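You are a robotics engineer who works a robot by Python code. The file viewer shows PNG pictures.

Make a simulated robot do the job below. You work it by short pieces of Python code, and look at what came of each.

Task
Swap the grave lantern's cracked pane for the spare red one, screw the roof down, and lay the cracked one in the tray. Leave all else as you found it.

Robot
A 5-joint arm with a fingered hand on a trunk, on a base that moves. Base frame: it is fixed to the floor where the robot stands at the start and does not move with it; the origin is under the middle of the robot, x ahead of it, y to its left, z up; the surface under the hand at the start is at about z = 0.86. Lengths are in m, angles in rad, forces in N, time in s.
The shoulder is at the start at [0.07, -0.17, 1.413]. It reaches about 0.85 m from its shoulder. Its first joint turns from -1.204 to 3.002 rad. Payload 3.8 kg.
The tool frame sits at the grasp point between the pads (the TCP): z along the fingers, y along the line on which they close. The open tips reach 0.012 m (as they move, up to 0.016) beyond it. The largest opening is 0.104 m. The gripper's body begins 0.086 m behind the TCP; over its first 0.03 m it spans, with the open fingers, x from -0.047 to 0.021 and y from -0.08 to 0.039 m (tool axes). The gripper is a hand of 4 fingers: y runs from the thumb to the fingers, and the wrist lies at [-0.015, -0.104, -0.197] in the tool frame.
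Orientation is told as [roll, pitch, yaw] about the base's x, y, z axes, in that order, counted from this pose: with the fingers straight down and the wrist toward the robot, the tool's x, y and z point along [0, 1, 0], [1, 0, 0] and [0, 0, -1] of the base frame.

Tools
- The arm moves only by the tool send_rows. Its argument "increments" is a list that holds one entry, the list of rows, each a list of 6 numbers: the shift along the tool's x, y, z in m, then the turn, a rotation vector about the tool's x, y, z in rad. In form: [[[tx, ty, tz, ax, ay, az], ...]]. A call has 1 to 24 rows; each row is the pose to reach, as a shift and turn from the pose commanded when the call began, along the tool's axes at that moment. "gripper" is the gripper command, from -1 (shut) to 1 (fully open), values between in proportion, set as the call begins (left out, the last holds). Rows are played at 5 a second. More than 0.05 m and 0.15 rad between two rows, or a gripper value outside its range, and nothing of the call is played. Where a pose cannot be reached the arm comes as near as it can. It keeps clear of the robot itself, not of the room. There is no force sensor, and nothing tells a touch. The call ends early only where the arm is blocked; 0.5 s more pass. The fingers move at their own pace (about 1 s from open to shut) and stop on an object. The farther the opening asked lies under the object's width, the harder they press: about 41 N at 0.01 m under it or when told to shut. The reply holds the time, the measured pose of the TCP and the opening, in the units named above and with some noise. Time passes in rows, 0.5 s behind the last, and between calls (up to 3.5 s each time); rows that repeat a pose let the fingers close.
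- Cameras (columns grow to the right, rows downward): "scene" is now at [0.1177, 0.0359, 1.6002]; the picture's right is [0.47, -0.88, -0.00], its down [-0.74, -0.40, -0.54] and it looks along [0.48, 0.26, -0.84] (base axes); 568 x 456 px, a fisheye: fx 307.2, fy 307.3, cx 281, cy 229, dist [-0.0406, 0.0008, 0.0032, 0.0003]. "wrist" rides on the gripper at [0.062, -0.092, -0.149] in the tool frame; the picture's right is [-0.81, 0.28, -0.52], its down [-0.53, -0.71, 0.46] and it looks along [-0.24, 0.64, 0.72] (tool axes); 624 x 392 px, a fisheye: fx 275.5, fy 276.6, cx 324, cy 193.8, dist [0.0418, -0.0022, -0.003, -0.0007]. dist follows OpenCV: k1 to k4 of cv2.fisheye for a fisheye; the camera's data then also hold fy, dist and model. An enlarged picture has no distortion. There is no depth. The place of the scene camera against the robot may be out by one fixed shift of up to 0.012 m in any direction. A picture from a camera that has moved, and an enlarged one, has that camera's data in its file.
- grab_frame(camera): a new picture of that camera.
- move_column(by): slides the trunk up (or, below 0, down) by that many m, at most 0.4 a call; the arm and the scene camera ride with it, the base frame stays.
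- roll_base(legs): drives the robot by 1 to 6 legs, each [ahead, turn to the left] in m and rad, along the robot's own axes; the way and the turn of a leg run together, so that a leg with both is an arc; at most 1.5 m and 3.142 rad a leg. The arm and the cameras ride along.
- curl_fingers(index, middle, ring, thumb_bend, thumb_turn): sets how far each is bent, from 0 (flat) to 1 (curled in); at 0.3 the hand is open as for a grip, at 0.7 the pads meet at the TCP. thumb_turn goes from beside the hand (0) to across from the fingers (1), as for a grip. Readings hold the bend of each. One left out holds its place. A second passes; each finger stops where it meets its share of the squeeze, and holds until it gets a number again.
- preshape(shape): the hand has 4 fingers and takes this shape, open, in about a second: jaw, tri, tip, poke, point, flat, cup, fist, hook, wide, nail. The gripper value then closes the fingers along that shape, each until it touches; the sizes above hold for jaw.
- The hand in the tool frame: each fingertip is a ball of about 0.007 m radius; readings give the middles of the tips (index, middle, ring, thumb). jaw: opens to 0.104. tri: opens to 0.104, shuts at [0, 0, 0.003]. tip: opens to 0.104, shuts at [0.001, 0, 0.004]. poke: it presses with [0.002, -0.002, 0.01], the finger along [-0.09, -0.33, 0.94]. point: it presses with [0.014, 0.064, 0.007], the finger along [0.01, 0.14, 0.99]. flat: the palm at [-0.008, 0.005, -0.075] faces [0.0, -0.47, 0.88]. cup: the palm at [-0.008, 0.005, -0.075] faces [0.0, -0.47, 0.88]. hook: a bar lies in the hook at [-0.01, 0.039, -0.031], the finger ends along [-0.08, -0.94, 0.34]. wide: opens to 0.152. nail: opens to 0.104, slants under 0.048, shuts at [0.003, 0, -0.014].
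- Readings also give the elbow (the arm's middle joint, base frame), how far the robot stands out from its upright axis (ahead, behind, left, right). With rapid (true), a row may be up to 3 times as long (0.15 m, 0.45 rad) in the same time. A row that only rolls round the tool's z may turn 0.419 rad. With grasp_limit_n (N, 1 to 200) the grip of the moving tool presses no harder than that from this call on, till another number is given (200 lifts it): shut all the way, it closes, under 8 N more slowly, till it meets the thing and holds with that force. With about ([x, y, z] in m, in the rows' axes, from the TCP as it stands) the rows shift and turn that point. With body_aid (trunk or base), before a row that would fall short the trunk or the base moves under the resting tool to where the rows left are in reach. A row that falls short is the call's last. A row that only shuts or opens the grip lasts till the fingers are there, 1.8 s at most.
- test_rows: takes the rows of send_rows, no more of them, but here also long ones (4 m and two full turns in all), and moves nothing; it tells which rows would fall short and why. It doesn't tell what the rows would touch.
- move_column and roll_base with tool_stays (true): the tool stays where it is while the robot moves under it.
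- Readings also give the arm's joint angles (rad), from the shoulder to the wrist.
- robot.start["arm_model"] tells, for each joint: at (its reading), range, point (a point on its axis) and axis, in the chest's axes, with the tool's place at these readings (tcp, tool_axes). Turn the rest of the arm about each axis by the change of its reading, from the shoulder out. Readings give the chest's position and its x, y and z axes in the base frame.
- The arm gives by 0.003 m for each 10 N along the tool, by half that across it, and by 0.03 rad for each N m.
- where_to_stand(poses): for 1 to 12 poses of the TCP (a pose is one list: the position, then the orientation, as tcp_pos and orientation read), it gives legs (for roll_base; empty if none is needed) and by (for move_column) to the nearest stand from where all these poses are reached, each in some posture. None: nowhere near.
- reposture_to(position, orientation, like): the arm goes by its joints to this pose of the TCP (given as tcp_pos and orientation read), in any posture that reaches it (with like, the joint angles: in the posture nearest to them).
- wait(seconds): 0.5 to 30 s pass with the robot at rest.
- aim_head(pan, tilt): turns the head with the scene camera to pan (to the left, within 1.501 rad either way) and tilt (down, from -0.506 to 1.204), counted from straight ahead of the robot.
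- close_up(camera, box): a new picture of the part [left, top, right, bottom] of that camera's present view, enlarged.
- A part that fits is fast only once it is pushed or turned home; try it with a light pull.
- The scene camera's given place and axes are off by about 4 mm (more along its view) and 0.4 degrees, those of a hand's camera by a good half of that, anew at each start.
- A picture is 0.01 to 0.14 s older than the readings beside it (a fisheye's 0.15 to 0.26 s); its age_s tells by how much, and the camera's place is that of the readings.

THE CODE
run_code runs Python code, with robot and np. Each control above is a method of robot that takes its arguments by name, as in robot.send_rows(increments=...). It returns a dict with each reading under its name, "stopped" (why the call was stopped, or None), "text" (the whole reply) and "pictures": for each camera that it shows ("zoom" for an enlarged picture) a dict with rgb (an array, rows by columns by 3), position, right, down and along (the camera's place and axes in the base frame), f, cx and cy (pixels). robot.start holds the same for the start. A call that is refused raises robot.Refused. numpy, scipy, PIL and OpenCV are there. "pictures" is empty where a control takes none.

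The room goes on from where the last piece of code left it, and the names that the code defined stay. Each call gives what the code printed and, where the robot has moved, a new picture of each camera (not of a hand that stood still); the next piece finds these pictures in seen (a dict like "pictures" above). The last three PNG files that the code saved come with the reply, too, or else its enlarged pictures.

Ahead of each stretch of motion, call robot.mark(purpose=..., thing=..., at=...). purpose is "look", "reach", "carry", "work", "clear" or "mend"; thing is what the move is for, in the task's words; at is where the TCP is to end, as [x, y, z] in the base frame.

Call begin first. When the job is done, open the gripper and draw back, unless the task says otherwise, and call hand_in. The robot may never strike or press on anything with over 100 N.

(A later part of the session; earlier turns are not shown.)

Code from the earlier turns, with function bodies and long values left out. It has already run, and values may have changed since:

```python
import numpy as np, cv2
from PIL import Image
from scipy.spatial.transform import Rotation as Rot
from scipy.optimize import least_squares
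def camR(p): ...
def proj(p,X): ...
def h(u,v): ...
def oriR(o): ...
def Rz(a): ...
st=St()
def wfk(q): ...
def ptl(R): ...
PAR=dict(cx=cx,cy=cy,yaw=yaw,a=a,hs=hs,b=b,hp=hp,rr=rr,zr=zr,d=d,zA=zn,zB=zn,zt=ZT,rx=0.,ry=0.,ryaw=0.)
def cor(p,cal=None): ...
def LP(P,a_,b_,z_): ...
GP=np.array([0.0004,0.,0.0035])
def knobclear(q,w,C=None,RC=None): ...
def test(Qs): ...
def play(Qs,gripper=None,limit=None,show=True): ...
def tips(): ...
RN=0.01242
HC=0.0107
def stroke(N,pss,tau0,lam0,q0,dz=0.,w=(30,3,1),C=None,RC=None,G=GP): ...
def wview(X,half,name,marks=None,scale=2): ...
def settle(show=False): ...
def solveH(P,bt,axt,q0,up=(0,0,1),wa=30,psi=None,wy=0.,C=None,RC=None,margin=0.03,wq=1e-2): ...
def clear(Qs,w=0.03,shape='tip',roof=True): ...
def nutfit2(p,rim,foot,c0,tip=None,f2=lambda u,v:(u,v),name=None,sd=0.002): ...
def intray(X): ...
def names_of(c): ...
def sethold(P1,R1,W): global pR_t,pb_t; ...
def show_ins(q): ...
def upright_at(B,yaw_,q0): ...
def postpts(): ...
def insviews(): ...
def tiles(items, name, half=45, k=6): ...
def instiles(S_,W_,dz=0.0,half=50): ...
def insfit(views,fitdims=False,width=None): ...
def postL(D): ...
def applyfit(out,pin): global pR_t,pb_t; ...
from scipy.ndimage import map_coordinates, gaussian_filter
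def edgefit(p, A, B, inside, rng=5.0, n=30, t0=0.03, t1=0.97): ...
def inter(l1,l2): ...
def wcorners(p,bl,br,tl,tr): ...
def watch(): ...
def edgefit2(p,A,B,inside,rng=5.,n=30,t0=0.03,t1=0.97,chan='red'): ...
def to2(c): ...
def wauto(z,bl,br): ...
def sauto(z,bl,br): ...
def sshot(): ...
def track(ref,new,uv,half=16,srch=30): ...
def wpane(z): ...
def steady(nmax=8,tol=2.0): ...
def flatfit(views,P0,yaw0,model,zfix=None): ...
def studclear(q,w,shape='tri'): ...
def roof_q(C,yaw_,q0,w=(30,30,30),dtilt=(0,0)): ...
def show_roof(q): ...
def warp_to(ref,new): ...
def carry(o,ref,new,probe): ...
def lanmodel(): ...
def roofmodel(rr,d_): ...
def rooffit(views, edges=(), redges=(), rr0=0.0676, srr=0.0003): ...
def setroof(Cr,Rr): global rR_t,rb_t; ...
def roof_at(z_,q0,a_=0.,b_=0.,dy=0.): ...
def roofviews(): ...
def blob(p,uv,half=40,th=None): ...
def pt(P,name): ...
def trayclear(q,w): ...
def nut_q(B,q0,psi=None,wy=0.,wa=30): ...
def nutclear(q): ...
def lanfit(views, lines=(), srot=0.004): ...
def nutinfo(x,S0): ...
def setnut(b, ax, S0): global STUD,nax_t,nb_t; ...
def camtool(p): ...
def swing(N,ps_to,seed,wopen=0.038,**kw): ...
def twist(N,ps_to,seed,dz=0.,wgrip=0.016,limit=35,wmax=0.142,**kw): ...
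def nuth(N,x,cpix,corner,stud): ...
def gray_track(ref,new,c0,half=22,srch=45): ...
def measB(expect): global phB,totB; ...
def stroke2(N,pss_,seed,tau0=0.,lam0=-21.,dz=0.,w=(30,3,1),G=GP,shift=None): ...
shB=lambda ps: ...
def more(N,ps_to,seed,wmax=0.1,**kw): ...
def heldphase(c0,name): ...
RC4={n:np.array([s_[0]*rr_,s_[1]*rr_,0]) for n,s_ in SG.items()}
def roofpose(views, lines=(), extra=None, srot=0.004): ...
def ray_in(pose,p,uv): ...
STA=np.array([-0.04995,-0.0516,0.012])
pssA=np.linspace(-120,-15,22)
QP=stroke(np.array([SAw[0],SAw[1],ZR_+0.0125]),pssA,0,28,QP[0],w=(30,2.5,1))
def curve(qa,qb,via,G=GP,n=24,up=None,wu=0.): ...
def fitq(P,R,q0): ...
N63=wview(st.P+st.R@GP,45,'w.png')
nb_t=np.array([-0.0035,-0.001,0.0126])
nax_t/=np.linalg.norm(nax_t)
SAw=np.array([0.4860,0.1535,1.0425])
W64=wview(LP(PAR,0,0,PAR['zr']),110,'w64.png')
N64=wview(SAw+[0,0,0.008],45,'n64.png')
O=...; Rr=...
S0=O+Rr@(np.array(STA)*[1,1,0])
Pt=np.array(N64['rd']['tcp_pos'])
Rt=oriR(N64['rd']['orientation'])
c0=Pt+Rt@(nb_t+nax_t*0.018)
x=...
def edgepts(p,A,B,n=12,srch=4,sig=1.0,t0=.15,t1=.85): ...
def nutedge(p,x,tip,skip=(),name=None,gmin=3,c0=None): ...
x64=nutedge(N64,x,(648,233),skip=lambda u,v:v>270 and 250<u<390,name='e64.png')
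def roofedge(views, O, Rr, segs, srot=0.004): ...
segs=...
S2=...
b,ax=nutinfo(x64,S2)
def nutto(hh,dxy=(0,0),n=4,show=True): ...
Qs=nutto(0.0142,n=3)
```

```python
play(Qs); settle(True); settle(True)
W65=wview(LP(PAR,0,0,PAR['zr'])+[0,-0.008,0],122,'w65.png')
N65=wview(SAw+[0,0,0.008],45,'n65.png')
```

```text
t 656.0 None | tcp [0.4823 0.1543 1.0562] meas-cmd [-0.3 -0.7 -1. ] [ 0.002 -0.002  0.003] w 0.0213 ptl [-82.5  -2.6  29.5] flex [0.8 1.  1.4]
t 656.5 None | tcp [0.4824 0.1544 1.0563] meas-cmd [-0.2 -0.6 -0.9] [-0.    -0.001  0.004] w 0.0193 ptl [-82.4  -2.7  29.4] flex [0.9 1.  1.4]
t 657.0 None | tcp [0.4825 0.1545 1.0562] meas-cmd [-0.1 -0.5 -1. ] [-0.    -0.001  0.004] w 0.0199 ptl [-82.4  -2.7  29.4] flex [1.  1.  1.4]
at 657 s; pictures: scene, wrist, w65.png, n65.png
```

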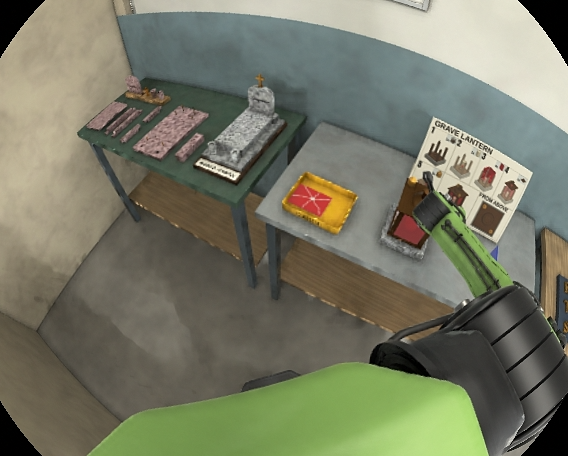

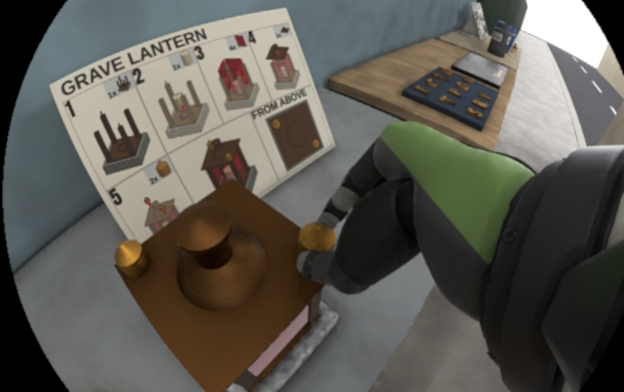

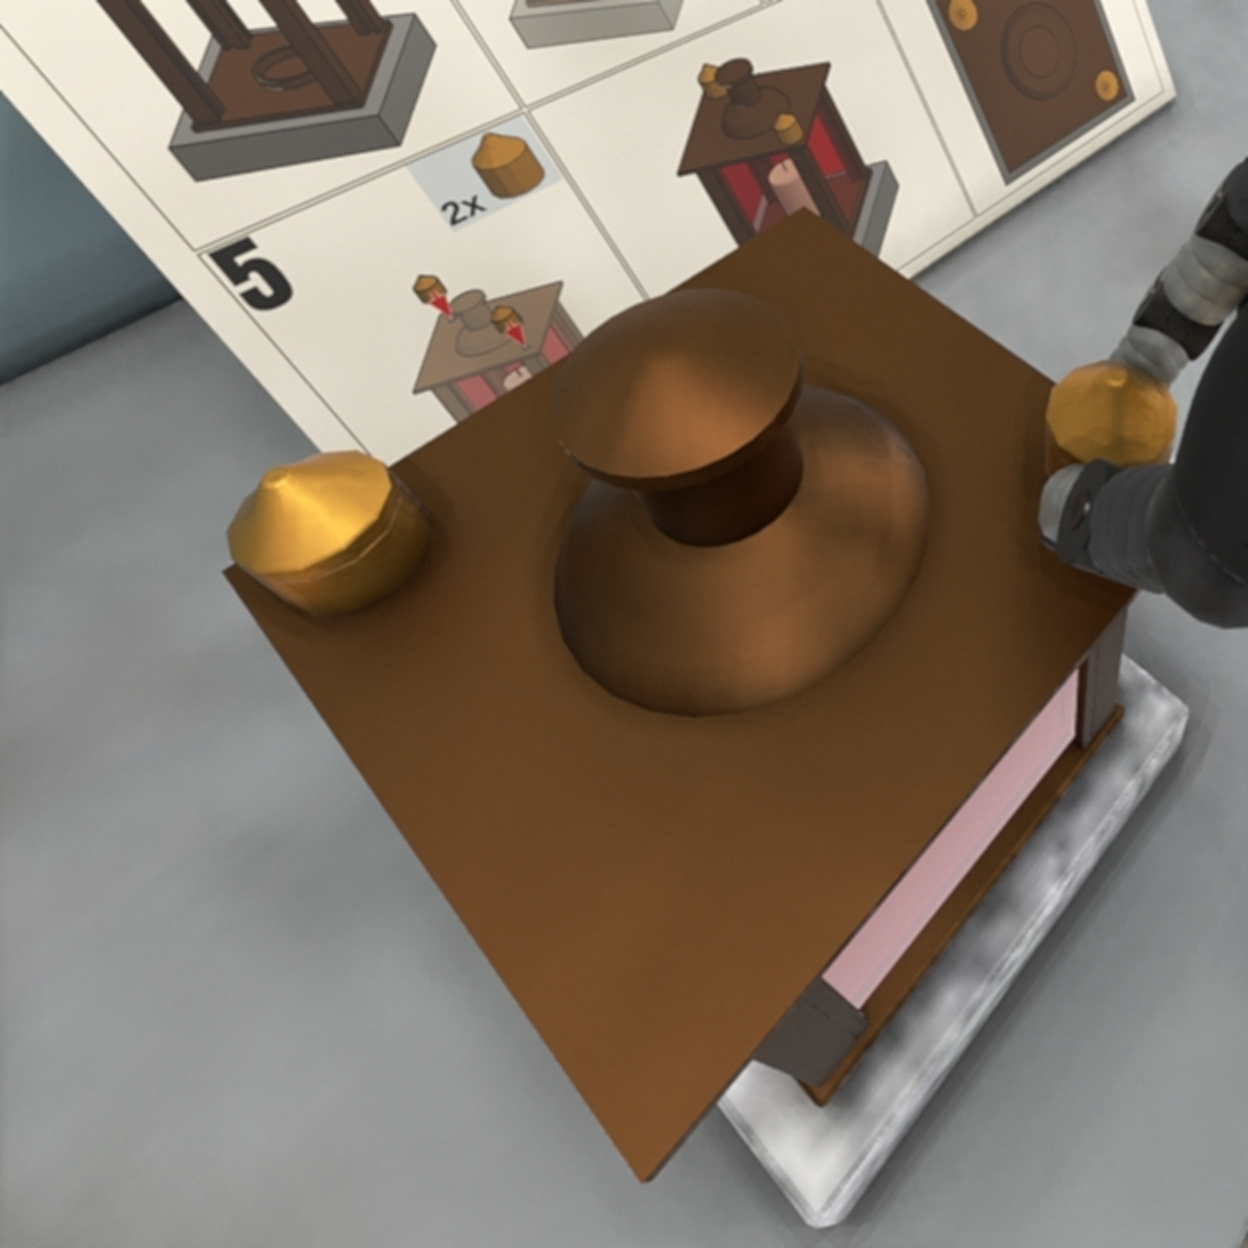

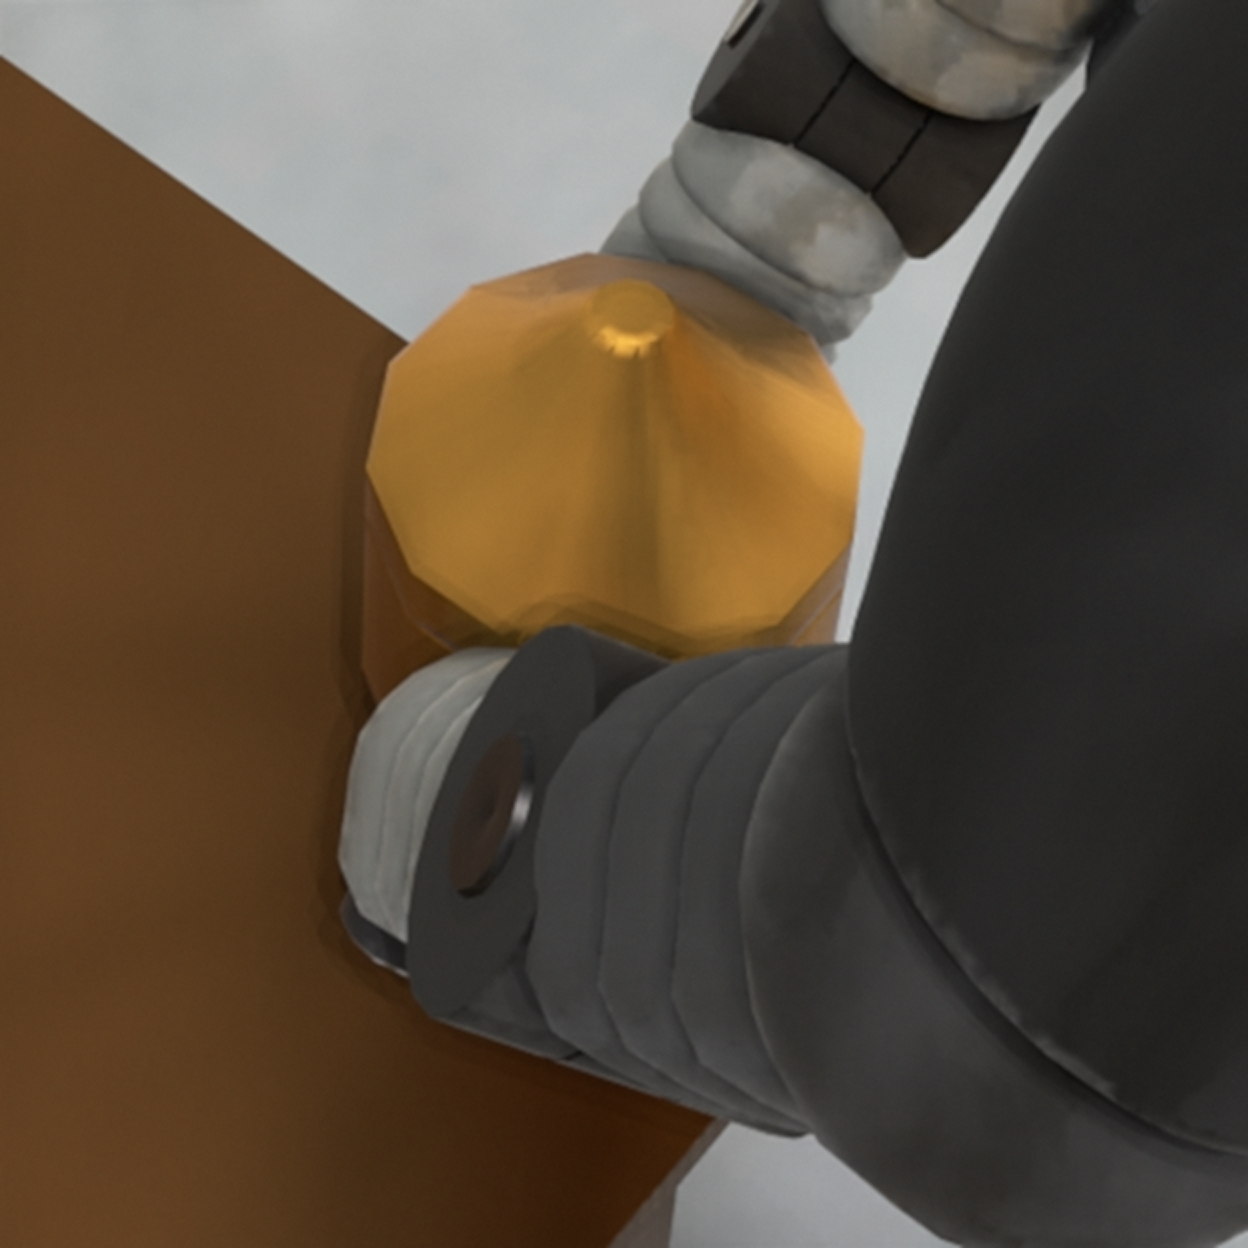

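```python
O,Rr=roofpose([(W65,{'fl':(224,572),'fr':(805,208),'nl':(643,1182)}),(N65,{})],lines=[(0,'fr','nr',(1058,385)),(1,'fr','nr',(0,55)),(1,'fr','nr',(408,343)),(1,'nl','nr',(716,1118)),(1,'nl','nr',(605,1246))])
S0=O+Rr@(np.array(STA)*[1,1,0]); print('stud base',S0)
c=cor(N65); Pt=np.array(N65['rd']['tcp_pos']); Rt=oriR(N65['rd']['orientation'])
c0=Pt+Rt@(nb_t+nax_t*0.018); print(c0)
x=nutfit2(N65,[(588,252),(472,287),(388,364),(367,465),(411,570),(782,623),(853,534),(864,430),(811,333)],[],c0,(632,307),f2=h)
nutinfo(x,S0)
x65=nutedge(N65,x,(632,307),skip=lambda u,v:v>305 and 240<u<385,name='e65.png'); b,ax=nutinfo(x65,S0); print(Rt.T@(b-Pt),Rt.T@ax)
segs=[(0,'fl','nl',.03,.97),(0,'fl','fr',.22,.42),(0,'fl','fr',.7,.8),(0,'fr','nr',.2,.6),(1,'fr','nr',.36,.6)]
O2,R2=roofedge([W65,N65],O,Rr,segs,0.004); S2=O2+R2@(np.array(STA)*[1,1,0]); print(S2); nutinfo(x65,S2)
```

```text
roof [ 2.2  2.3 -1.9  0.5  3.9 -1.2] res [ 0.3 -0.9  0.3 -1.7  0.1  0.2  0.9 -1.2  0.3  2.  -2. ] sd [0.1 0.1 0.1 2.3 1.6 0.8]
stud base [0.4868 0.1549 1.0291]
[0.486  0.1565 1.0601]
rim [0.4865 0.1559 1.0627] tilt [2.4 0.2] phase -13.8 res 1.8
bottom-stud mm [-0.45  1.67 15.6 ] radial -1.72 tangential 0.16 axis at grip in tool [ 2.25 -1.35  4.4 ] grip over bottom 8.7
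rim [0.4866 0.1557 1.0621] tilt [ 1.6 -0.6] phase -13.7 rms 0.59 tipres [0.3 4.2] [8, 8, 6, 0, 0, 7, 8, 8, 8, 7, 8, 8]
bottom-stud mm [-0.04  1.21 15.05] radial -1.15 tangential 0.39 axis at grip in tool [ 2.45 -0.97  4.53] grip over bottom 9.3
[-0.002  -0.0016  0.0126] [ 0.4774  0.0726 -0.8757]
roof [ 2.2  2.5 -1.4  0.4  2.4 -0.7] rms 0.11 [np.float64(-0.0), np.float64(-0.01), np.float64(0.01), np.float64(0.17), np.float64(-0.05)]
[0.4869 0.1551 1.0295]
bottom-stud mm [-0.07  1.05 14.67] radial -1.01 tangential 0.30 axis at grip in tool [ 2.45 -0.97  4.53] grip over bottom 9.3
at 657 s; pictures: e65.png
```

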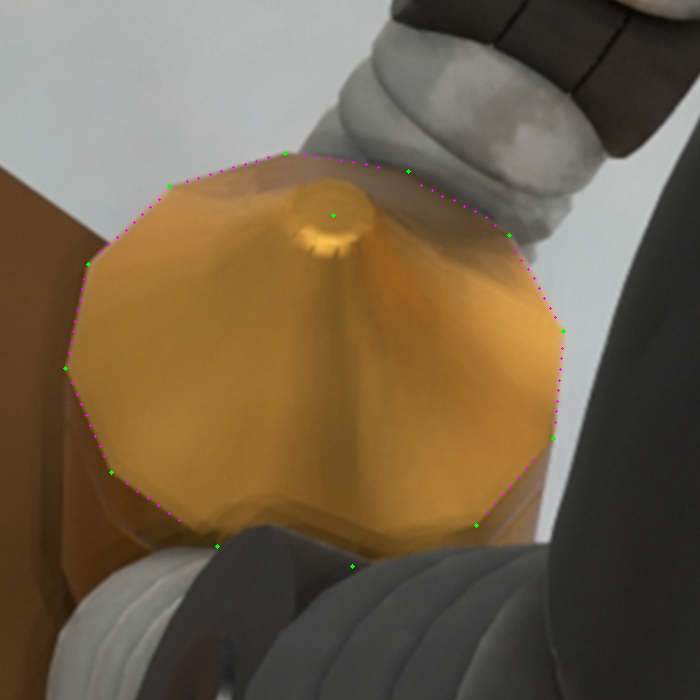

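```python
def toolview(p,Xt=(0.004,0,0.0),f=2200,size=520):
    # the picture as seen by a fixed virtual camera on the tool
    Rt_=oriR(p['rd']['orientation']); Rc_=Rt_.T@camR(p); o=np.array([0.062,-0.092,-0.149])
    z=np.array(Xt)-o; z/=np.linalg.norm(z); xx=np.array([-0.81,0.28,-0.52]); xx-=z*(xx@z); xx/=np.linalg.norm(xx); V=np.c_[xx,np.cross(z,xx),z]
    K=np.array([[p['f'],0,p['cx']],[0,p['f'],p['cy']],[0,0,1]]); K2=np.array([[f,0,size/2],[0,f,size/2],[0,0,1]])
    Hm=K2@V.T@Rc_@np.linalg.inv(K); return cv2.warpPerspective(np.asarray(p['rgb']).astype(np.uint8),Hm,(size,size),flags=cv2.INTER_CUBIC)
print([(p['f'],p['cx'],p['cy']) for p in (N63,N64,N65)])
Image.fromarray(np.hstack([toolview(p) for p in (N63,N64,N65)])).save('cmp.png')
```

```text
[(1816.7, 344.8, -60.5), (1800.0, 362.1, -98.3), (1819.1, 351.1, -58.0)]
at 657 s; pictures: cmp.png
```

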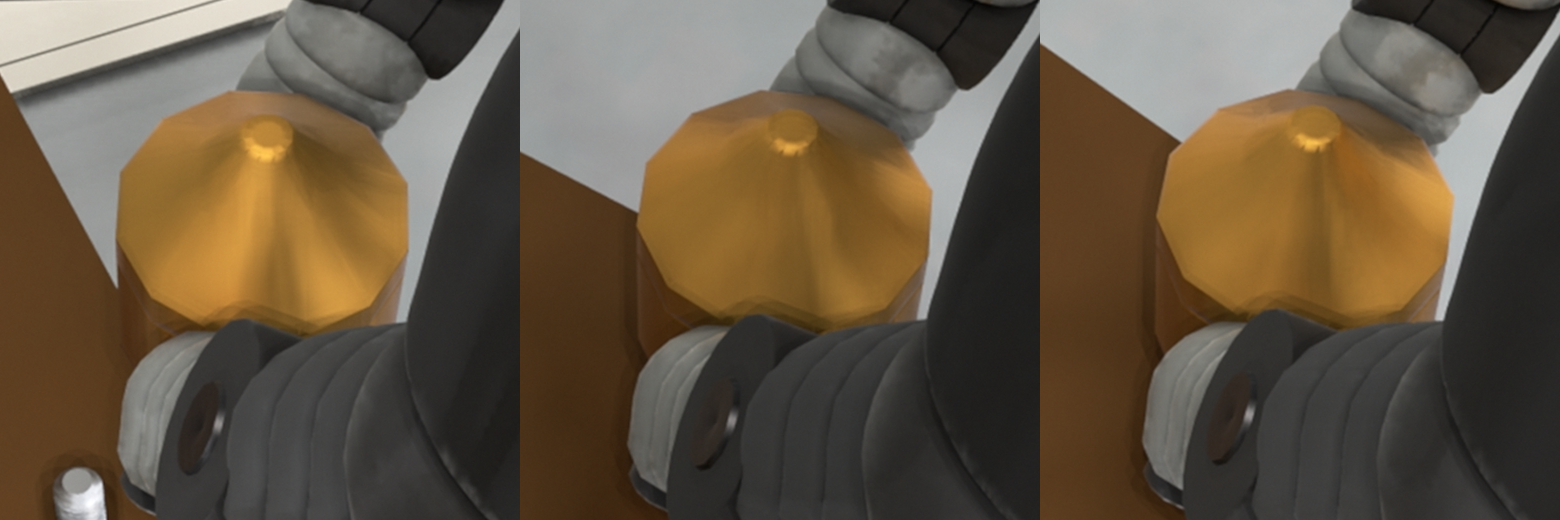

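```python
b,ax=nutinfo(x65,S2); Ncur=N65; setnut(b,np.array([0,0,1.]),S2)
qa=nutto(0.0135,dxy=(0,0.0001),n=1)[0]
q_keep=st.q.copy(); st.q=qa; Q2=nutto(0.0085,dxy=(0,0.0001),n=2); st.q=q_keep
Qs=[qa]+Q2; print(np.round(np.array(Qs),3))
play(Qs); settle(True)
W66=wview(LP(PAR,0,0,PAR['zr'])+[0,-0.008,0],122,'w66.png')
N66=wview(SAw+[0,0,0.006],45,'n66.png')
Image.fromarray(np.hstack([toolview(p) for p in (N65,N66)])).save('cmp.png')
```

```text
bottom-stud mm [-0.07  1.05 14.67] radial -1.01 tangential 0.30 axis at grip in tool [ 2.45 -0.97  4.53] grip over bottom 9.3
stud (commanded terms) [0.487  0.1556 1.0304]
to [-0.189  0.859  1.788 -1.555  2.334] [-82.6  -2.7  29.3] [ 0. -0.  1.]
to [-0.208  0.864  1.783 -1.513  2.327] [-80.8  -2.7  29.3] [ 0. -0.  1.]
[[-0.189  0.859  1.788 -1.555  2.334]
 [-0.198  0.862  1.785 -1.534  2.331]
 [-0.208  0.864  1.783 -1.513  2.327]]
t 658.0 None | tcp [0.482  0.1525 1.0517] meas-cmd [-0.8 -1.4  0.7] [ 0.001 -0.002  0.001] w 0.0203 ptl [-80.7  -2.6  29.5] flex [1.1 0.9 1.4]
t 658.5 None | tcp [0.482  0.1526 1.0516] meas-cmd [-0.8 -1.3  0.6] [ 0.001 -0.002  0.001] w 0.0196 ptl [-80.7  -2.6  29.5] flex [1.3 1.  1.4]
at 659 s; pictures: scene, wrist, w66.png, n66.png, cmp.png
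```

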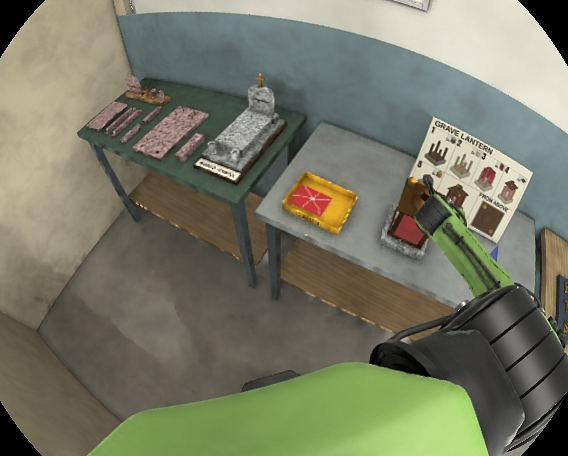

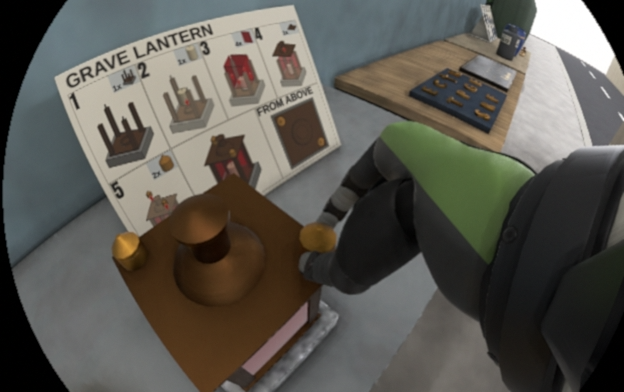

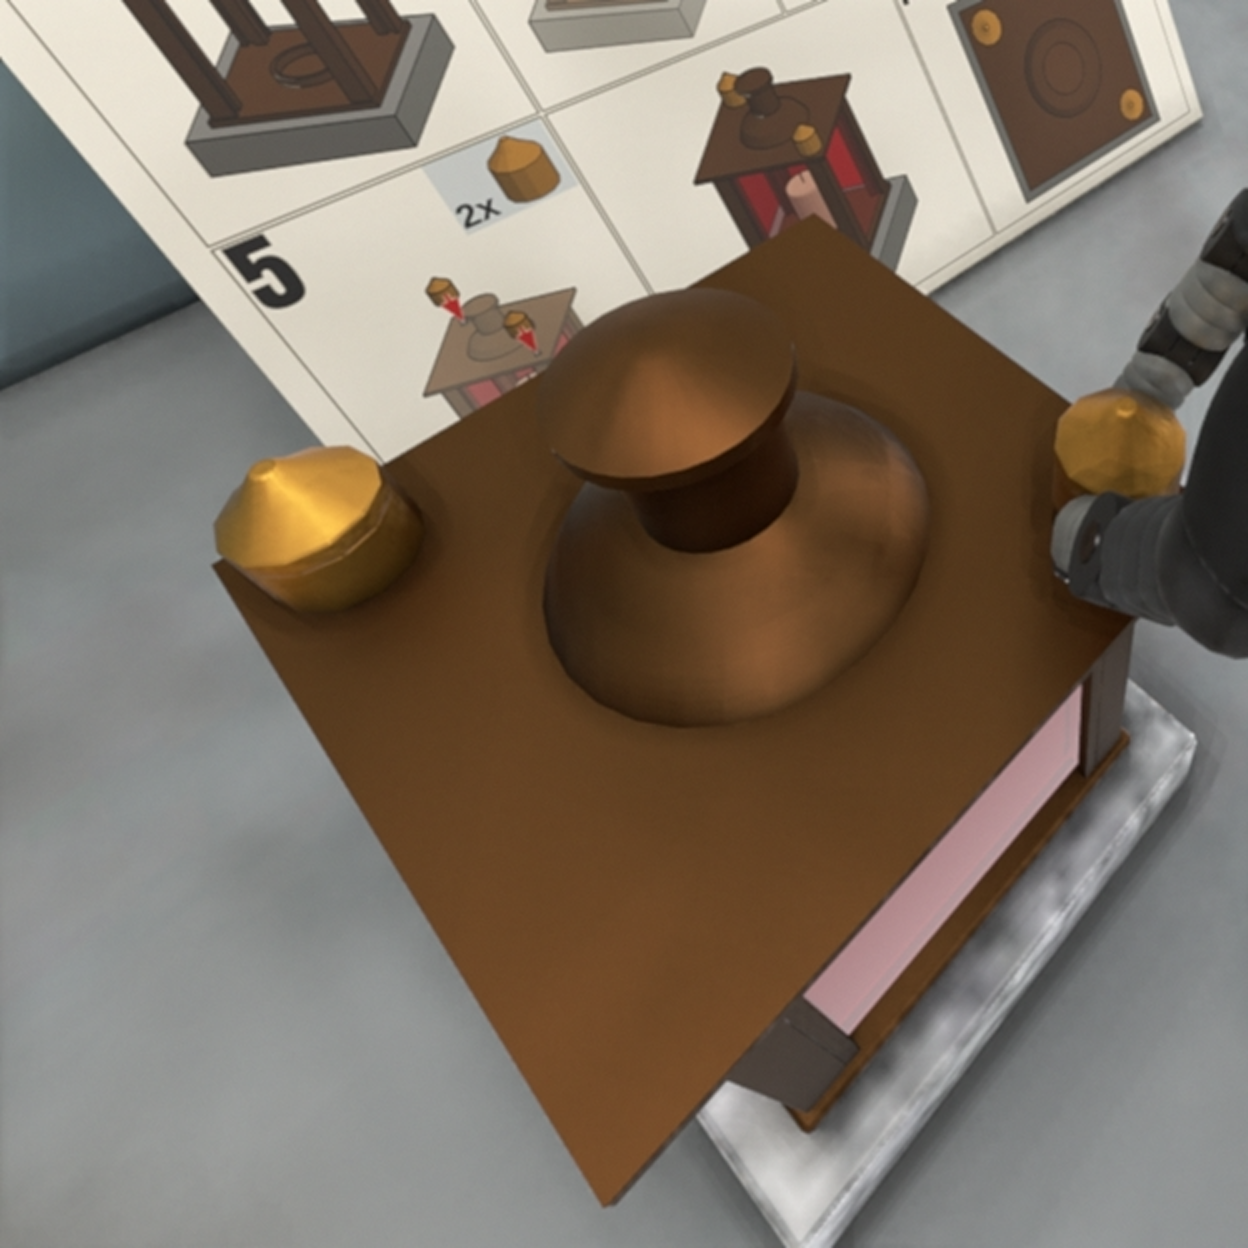

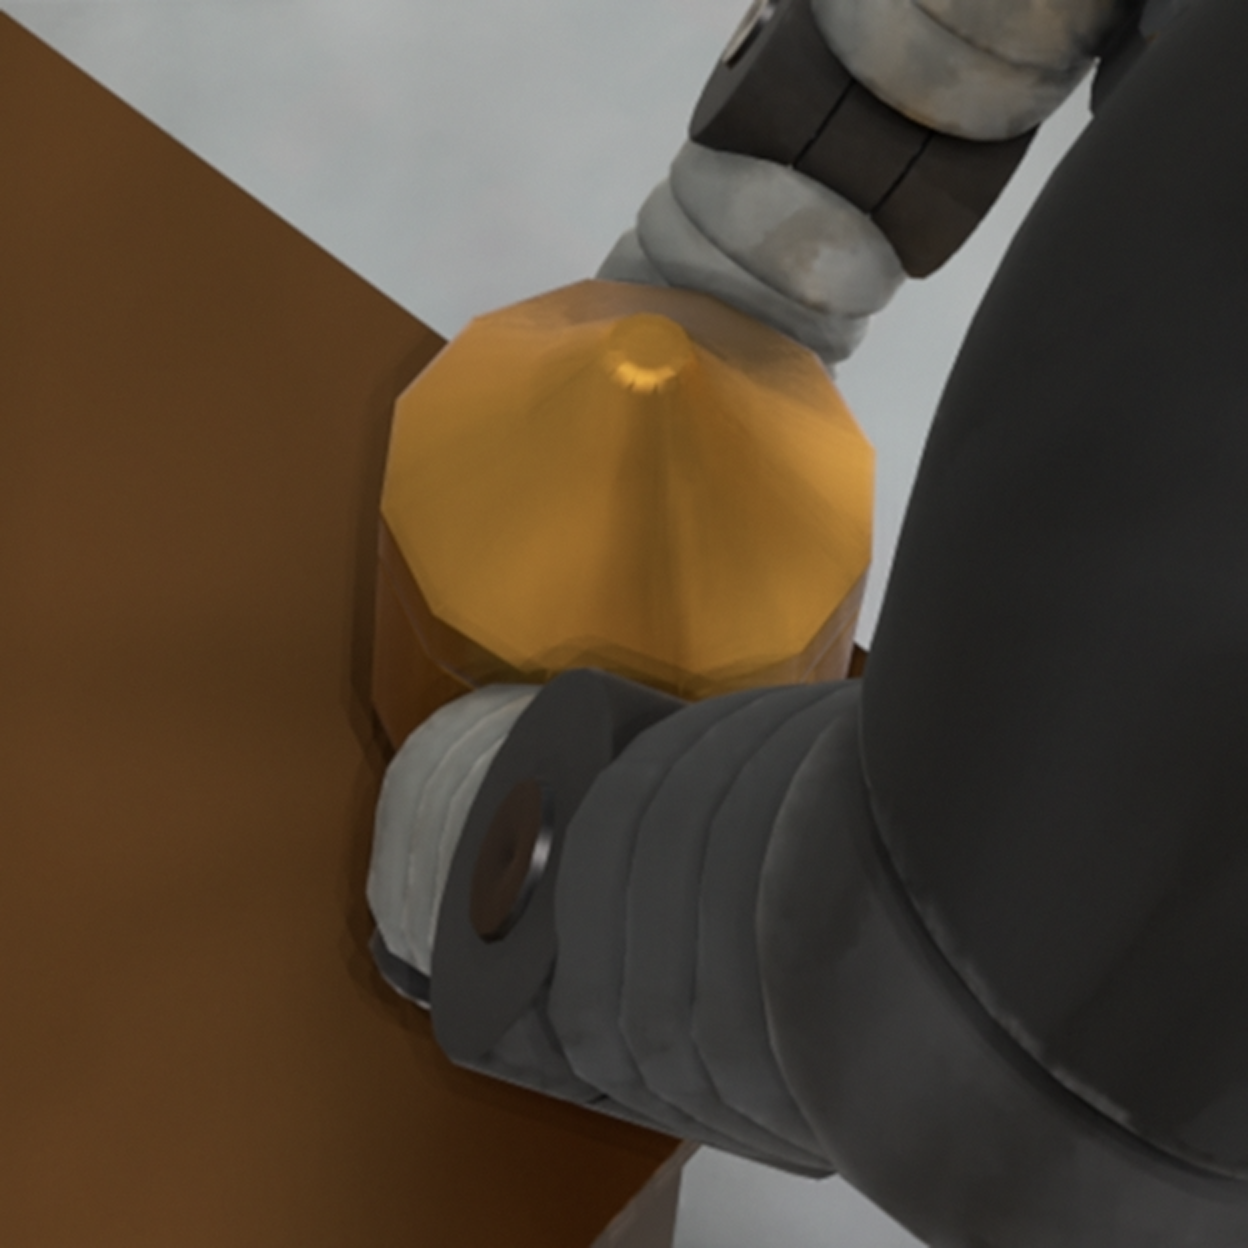

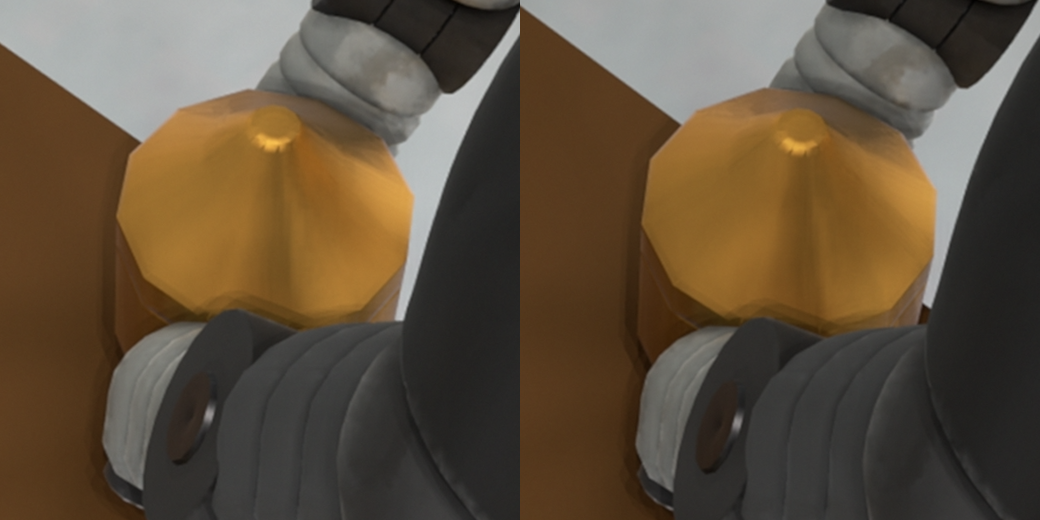

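```python
O,Rr=roofpose([(W66,{'fl':(213,566),'fr':(814,214),'nl':(606,1206)}),(N66,{})],lines=[(0,'fr','nr',(1072,402)),(1,'fr','nr',(0,10)),(1,'fr','nr',(448,340)),(1,'fr','nr',(858,645)),(1,'nl','nr',(684,1143)),(1,'nl','nr',(587,1246))])
S0=O+Rr@(np.array(STA)*[1,1,0]); print('stud base',S0)
c=cor(N66); Pt=np.array(N66['rd']['tcp_pos']); Rt=oriR(N66['rd']['orientation'])
c0=Pt+Rt@(nb_t+nax_t*0.018); print(c0)
x=nutfit2(N66,[(588,279),(474,318),(397,402),(382,508),(431,611),(804,651),(871,560),(874,448),(814,350)],[(371,703)],c0,(649,340),f2=h)
nutinfo(x,S0)
x66=nutedge(N66,x,(649,345),skip=lambda u,v:v>322 and 250<u<395,name='e66.png'); b,ax=nutinfo(x66,S0); print(Rt.T@(b-Pt),Rt.T@ax)
segs=[(0,'fl','nl',.03,.97),(0,'fl','fr',.22,.42),(0,'fl','fr',.72,.8),(0,'fr','nr',.2,.6),(1,'fr','nr',.38,.62)]
O2,R2=roofedge([W66,N66],O,Rr,segs,0.004); S2=O2+R2@(np.array(STA)*[1,1,0]); print(S2); nutinfo(x66,S2); print(tips())
```

```text
roof [ 2.2  2.7 -1.5  0.5  1.4  0.2] res [ 0.3 -1.   1.2 -0.6  0.5  1.1 -1.6  0.3 -1.   0.7  2.4 -1.9] sd [0.  0.1 0.1 2.  1.2 0.7]
stud base [0.4868 0.1552 1.0293]
[0.4862 0.1544 1.0576]
rim [0.486 0.155 1.057] tilt [ 1.  -1.2] phase -8.9 res 2.7
bottom-stud mm [-0.5   0.03  9.68] radial -0.22 tangential -0.45 axis at grip in tool [ 2.59 -1.93  4.54] grip over bottom 9.8
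rim [0.486  0.155  1.0569] tilt [ 0.6 -1.9] phase -9.0 rms 0.54 tipres [0.2 2.4] [8, 8, 5, 0, 0, 7, 8, 7, 6, 7, 8, 8]
bottom-stud mm [-0.26 -0.01  9.59] radial -0.09 tangential -0.25 axis at grip in tool [ 2.7  -1.93  4.58] grip over bottom 10.0
[-0.0019 -0.0024  0.0134] [ 0.4604  0.0505 -0.8863]
roof [ 2.3  2.9 -1.1  0.1  2.2 -0.1] rms 0.29 [np.float64(-0.0), np.float64(0.01), np.float64(-0.01), np.float64(0.13), np.float64(0.1)]
[0.487  0.1554 1.0298]
bottom-stud mm [-0.41 -0.22  9.12] radial 0.05 tangential -0.46 axis at grip in tool [ 2.7  -1.93  4.58] grip over bottom 10.0
index [-0.0004  0.0163  0.0032] thumb [ 0.0014 -0.0158  0.0023] mid [0.0005 0.0002 0.0027]
at 659 s; pictures: e66.png
```

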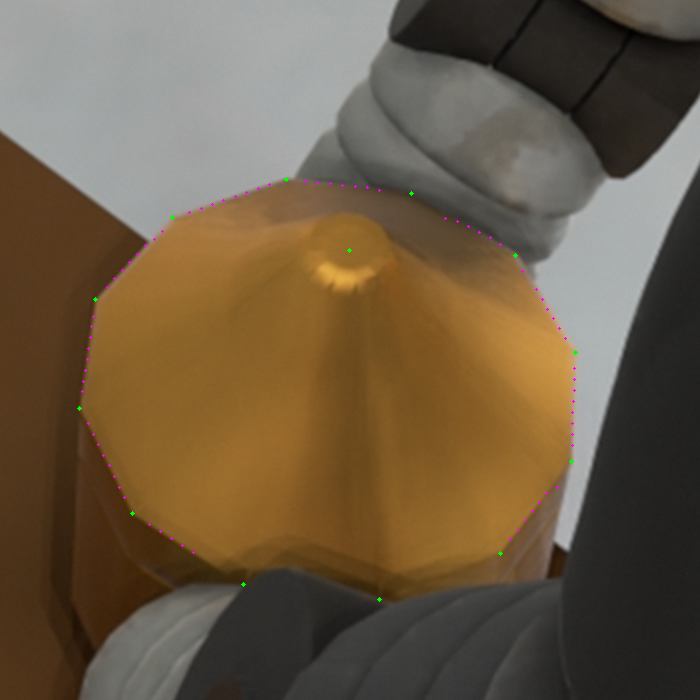

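```python
Qs=nutto(0.0017,dxy=(0.0006,0.0003),n=3); print(clear(Qs,0.02))
play(Qs); settle(True)
W67=wview(LP(PAR,0,0,PAR['zr'])+[0,-0.008,0],122,'w67.png')
N67=wview(SAw+[0,0,0.003],45,'n67.png')
Image.fromarray(np.hstack([toolview(p) for p in (N66,N67)])).save('cmp.png')
```

```text
to [-0.234  0.871  1.773 -1.45   2.315] [-77.9  -2.7  29.3] [ 0. -0.  1.]
{'lantern': 0.002, 'rack': 0.204, 'card': 0.286, 'table': 0.173}
t 659.6 None | tcp [0.4843 0.1534 1.0461] meas-cmd [ 0.9 -0.5  1.9] [ 0.001 -0.005 -0.002] w 0.0192 ptl [-78.   -2.6  29.6] flex [0.5 1.1 1.5]
t 660.1 None | tcp [0.4843 0.1534 1.0462] meas-cmd [ 0.9 -0.5  2. ] [ 0.001 -0.003 -0.002] w 0.0197 ptl [-78.   -2.6  29.5] flex [0.6 1.3 1.4]
at 660 s; pictures: scene, wrist, w67.png, n67.png, cmp.png
```

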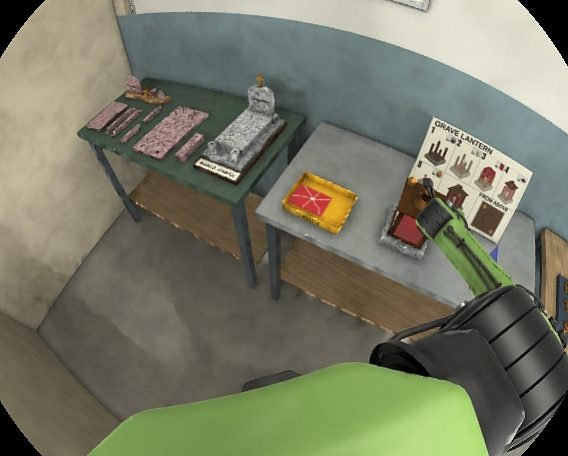

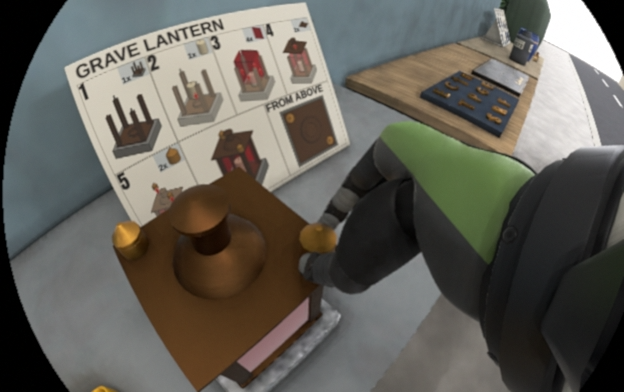

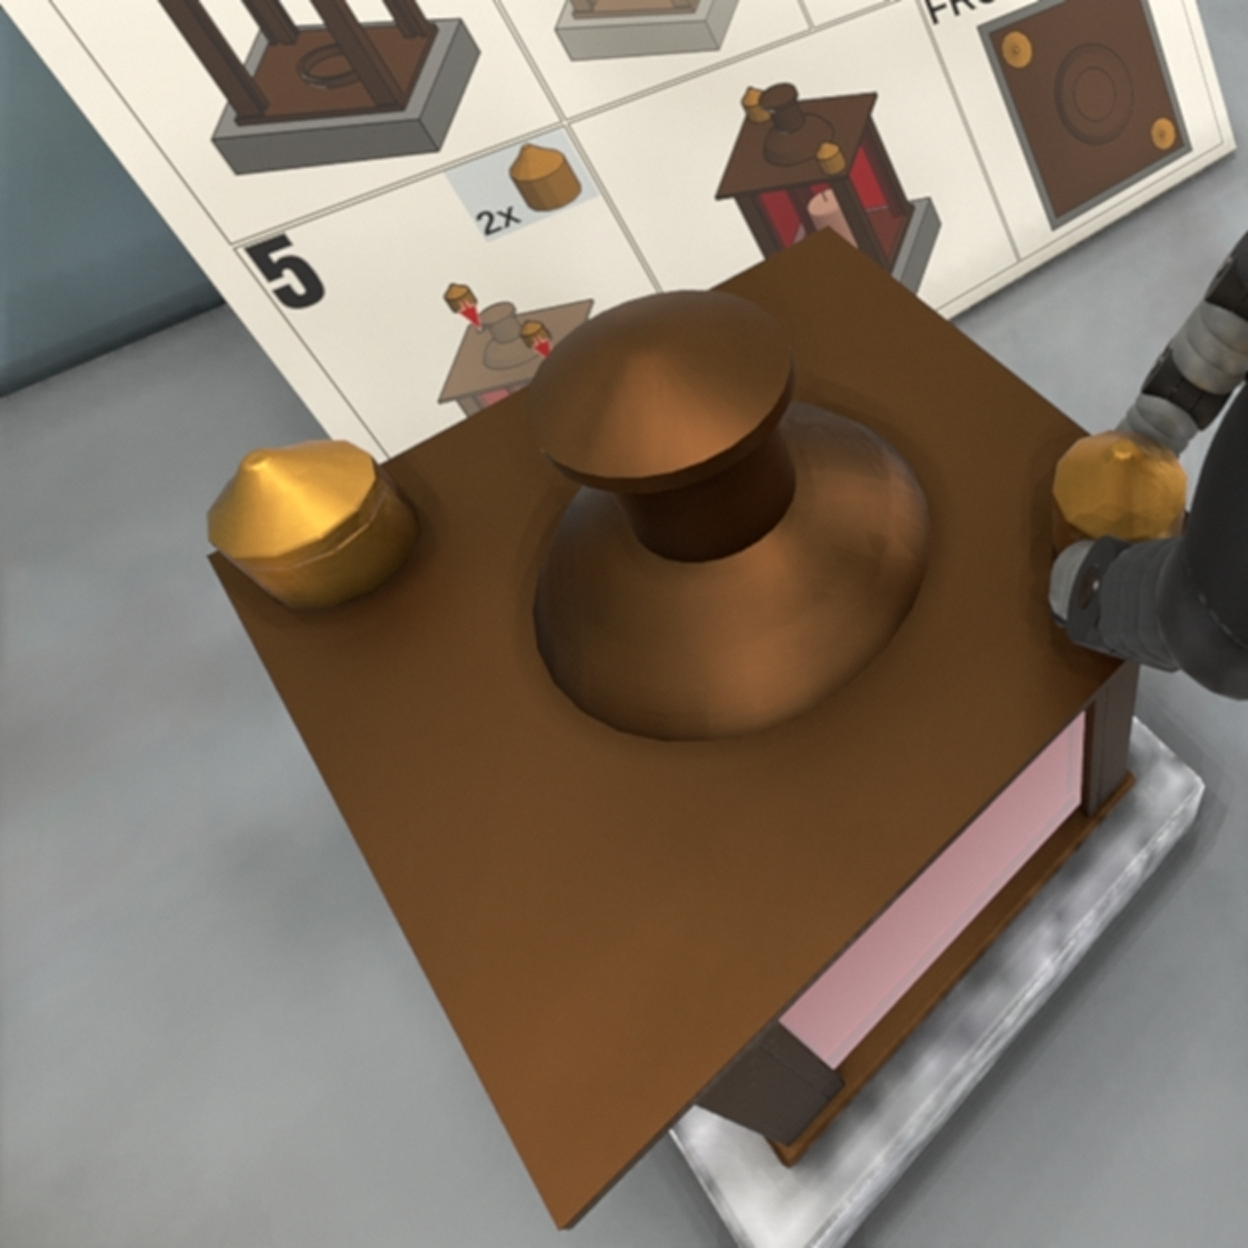

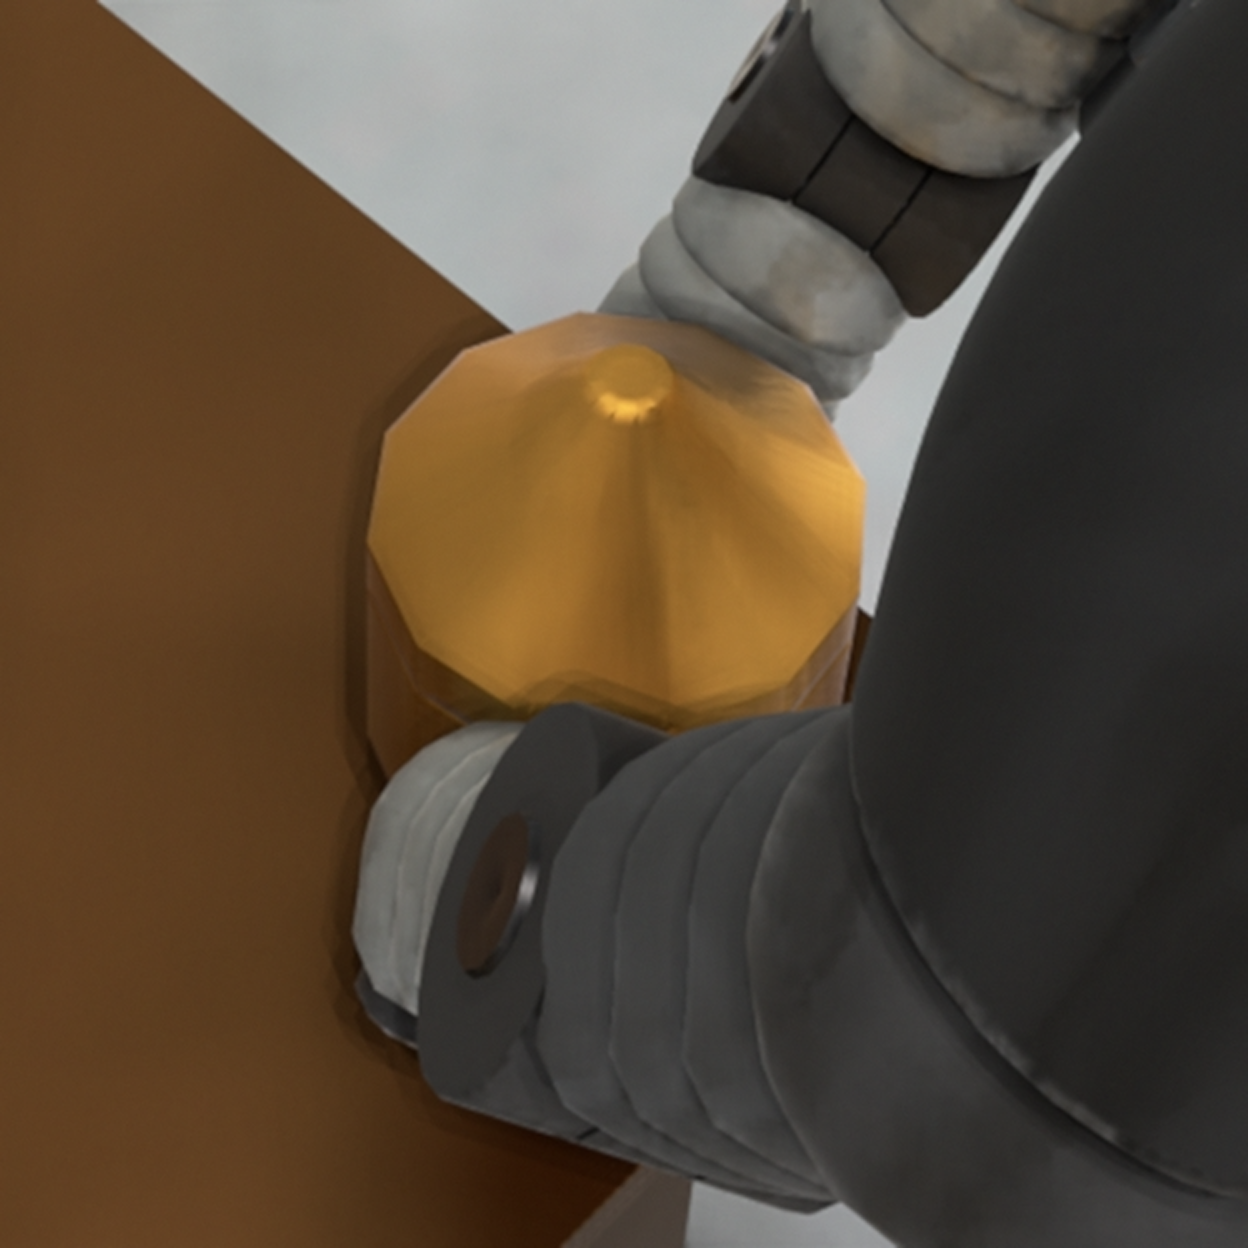

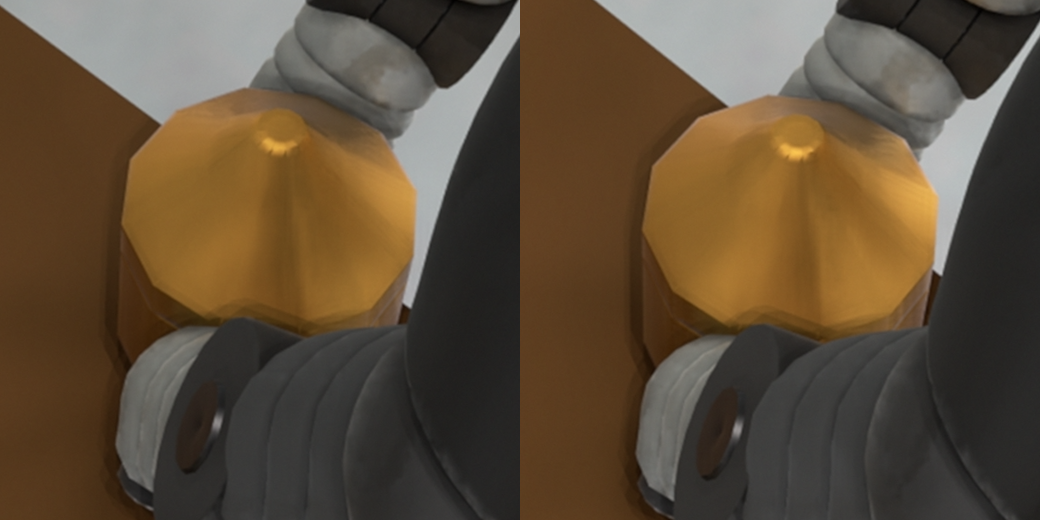

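```python
O,Rr=roofpose([(W67,{'fl':(207,555),'fr':(829,229),'nl':(563,1229)}),(N67,{})],lines=[(0,'fr','nr',(1090,433)),(1,'fr','nr',(97,0)),(1,'fr','nr',(512,331)),(1,'fr','nr',(860,608)),(1,'nl','nr',(636,1168)),(1,'nl','nr',(558,1246))])
c=cor(N67); Pt=np.array(N67['rd']['tcp_pos']); Rt=oriR(N67['rd']['orientation'])
c0=Pt+Rt@(nb_t+nax_t*0.018)
x=nutfit2(N67,[(581,312),(465,350),(386,434),(368,541),(416,645),(787,685),(858,594),(866,483),(807,384),(699,325)],[(368,742)],c0,(631,372),f2=h)
x67=nutedge(N67,x,(631,378),skip=lambda u,v:v>338 and 245<u<390)
segs=[(0,'fl','nl',.03,.97),(0,'fl','fr',.22,.40),(0,'fl','fr',.78,.84),(0,'fr','nr',.22,.6),(1,'fr','nr',.42,.64)]
O2,R2=roofedge([W67,N67],O,Rr,segs,0.004); S2=O2+R2@(np.array(STA)*[1,1,0]); print(S2); b,ax=nutinfo(x67,S2); print(tips())
p,R=wfk(st.q); print('grip point commanded',p+R@GP,'measured',st.P+st.R@GP,'GP',GP)
# first stroke: turn about the stud, the hold unchanged
def nutstroke(B,psis,q0,wa=30):
    out=[];q=q0
    for ps in psis: q=solveH(B,nb_t,nax_t,q,wa=wa,psi=np.radians(ps),wy=30); out.append(q)
    return np.array(out)
B=p+R@nb_t
for wa in (3,):
  Q1=nutstroke(B,np.arange(-78,-121,-6),st.q,wa)
  for q in Q1:
    pp,RR=wfk(q); print(np.round(q,2),np.round(np.degrees(ptl(RR)),1),np.round(np.degrees((RR@nax_t)[:2]),1),'%.3f'%knobclear(q,0.02))
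NA=p+R@GP
SEEDA=(pssA,stroke(NA,pssA,0,28,QP[0],w=(30,2.5,1)))
for ps,q in zip(*SEEDA):
    pp,RR=wfk(q); print(ps,np.round(q,2),np.round(np.degrees(ptl(RR)),1),'%.3f'%knobclear(q,0.038))
```

```text
roof [ 1.4  2.4 -1.   3.4  0.3  1.7] res [ 0.6  0.3 -0.6 -3.6 -1.  -1.3 -0.4 -1.9  0.   1.1 -0.2 -0.7] sd [0.  0.1 0.1 1.9 1.2 0.7]
rim [0.4861 0.1553 1.0513] tilt [0.8 0.5] phase -7.4 res 2.5
rim [0.4862 0.1553 1.0511] tilt [ 0.3 -0.3] phase -7.5 rms 0.51 tipres [0.1 1.2] [8, 8, 6, 0, 0, 8, 8, 7, 7, 6, 7, 8]
roof [ 1.4  2.7 -0.6  0.7  2.6  0. ] rms 0.36 [np.float64(-0.0), np.float64(-0.01), np.float64(0.01), np.float64(0.14), np.float64(0.15)]
[0.4861 0.1553 1.0302]
bottom-stud mm [0.23 0.08 2.91] radial 0.02 tangential 0.24 axis at grip in tool [ 0.63 -1.59  3.54] grip over bottom 10.2
index [-0.001   0.0163  0.0041] thumb [ 0.001  -0.0156  0.0019] mid [0.     0.0003 0.003 ]
grip point commanded [0.4855 0.1542 1.0413] measured [0.4864 0.1537 1.0434] GP [0.0004 0.     0.0035]
[-0.23  0.87  1.77 -1.45  2.32] [-78.   -2.6  29.3] [ 0. -0.] 0.026
[-0.17  0.83  1.75 -1.54  2.33] [-84.   -1.4  28.8] [ 0.6 -1.2] 0.024
[-0.11  0.8   1.72 -1.63  2.36] [-90.   -0.2  28.3] [ 1.  -2.5] 0.023
[-0.05  0.77  1.68 -1.7   2.39] [-96.    1.1  27.8] [ 1.2 -3.9] 0.021
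[ 0.01  0.74  1.64 -1.77  2.43] [-102.     2.2   27.2] [ 1.1 -5.1] 0.020
[ 0.07  0.72  1.59 -1.83  2.48] [-108.     3.1   26.6] [ 0.8 -6.3] 0.019
[ 0.12  0.7   1.54 -1.88  2.53] [-114.     3.9   26. ] [ 0.4 -7.3] 0.017
[ 0.18  0.68  1.48 -1.93  2.58] [-120.     4.4   25.5] [-0.2 -8.1] 0.016
-120.0 [ 0.23  0.67  1.42 -1.97  2.5 ] [-120.     2.4   21.3] 0.010
-115.0 [ 0.18  0.69  1.48 -1.93  2.46] [-115.     2.2   22.1] 0.011
-110.0 [ 0.13  0.7   1.53 -1.88  2.43] [-110.     1.9   23.1] 0.013
-105.0 [ 0.07  0.72  1.58 -1.83  2.4 ] [-105.     1.5   24.2] 0.015
-100.0 [ 0.02  0.74  1.63 -1.77  2.38] [-100.     1.    25.5] 0.017
-95.0 [-0.04  0.77  1.68 -1.7   2.36] [-95.    0.5  26.9] 0.019
-90.0 [-0.11  0.8   1.72 -1.62  2.36] [-90.   -0.1  28.3] 0.021
-85.0 [-0.17  0.83  1.75 -1.54  2.36] [-85.   -0.7  29.9] 0.023
-80.0 [-0.24  0.87  1.78 -1.44  2.38] [-80.   -1.1  31.6] 0.025
-75.0 [-0.32  0.92  1.79 -1.34  2.41] [-75.   -1.4  33.1] 0.027
-70.0 [-0.39  0.97  1.8  -1.23  2.44] [-70.   -1.5  34.4] 0.029
-65.0 [-0.46  1.03  1.8  -1.11  2.47] [-65.   -1.5  35.2] 0.031
-60.0 [-0.52  1.09  1.8  -1.    2.51] [-60.   -1.3  35.5] 0.034
-55.0 [-0.58  1.15  1.78 -0.9   2.53] [-55.   -1.1  35.2] 0.032
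-50.0 [-0.64  1.22  1.76 -0.79  2.55] [-50.   -0.9  34.5] 0.029
-45.0 [-0.69  1.28  1.74 -0.7   2.56] [-45.   -0.6  33.2] 0.027
-40.0 [-0.73  1.33  1.71 -0.61  2.56] [-40.   -0.4  31.5] 0.025
-35.0 [-0.77  1.39  1.69 -0.52  2.54] [-35.   -0.2  29.6] 0.023
-30.0 [-0.81  1.44  1.66 -0.44  2.52] [-30.    0.   27.5] 0.021
-25.0 [-0.83  1.47  1.63 -0.36  2.48] [-25.    0.3  25.6] 0.018
-20.0 [-0.84  1.49  1.59 -0.27  2.43] [-20.    0.7  24.6] 0.016
-15.0 [-0.81  1.46  1.53 -0.13  2.34] [-15.    0.9  26.3] 0.014
at 660 s; pictures: none, as the robot has not moved
```

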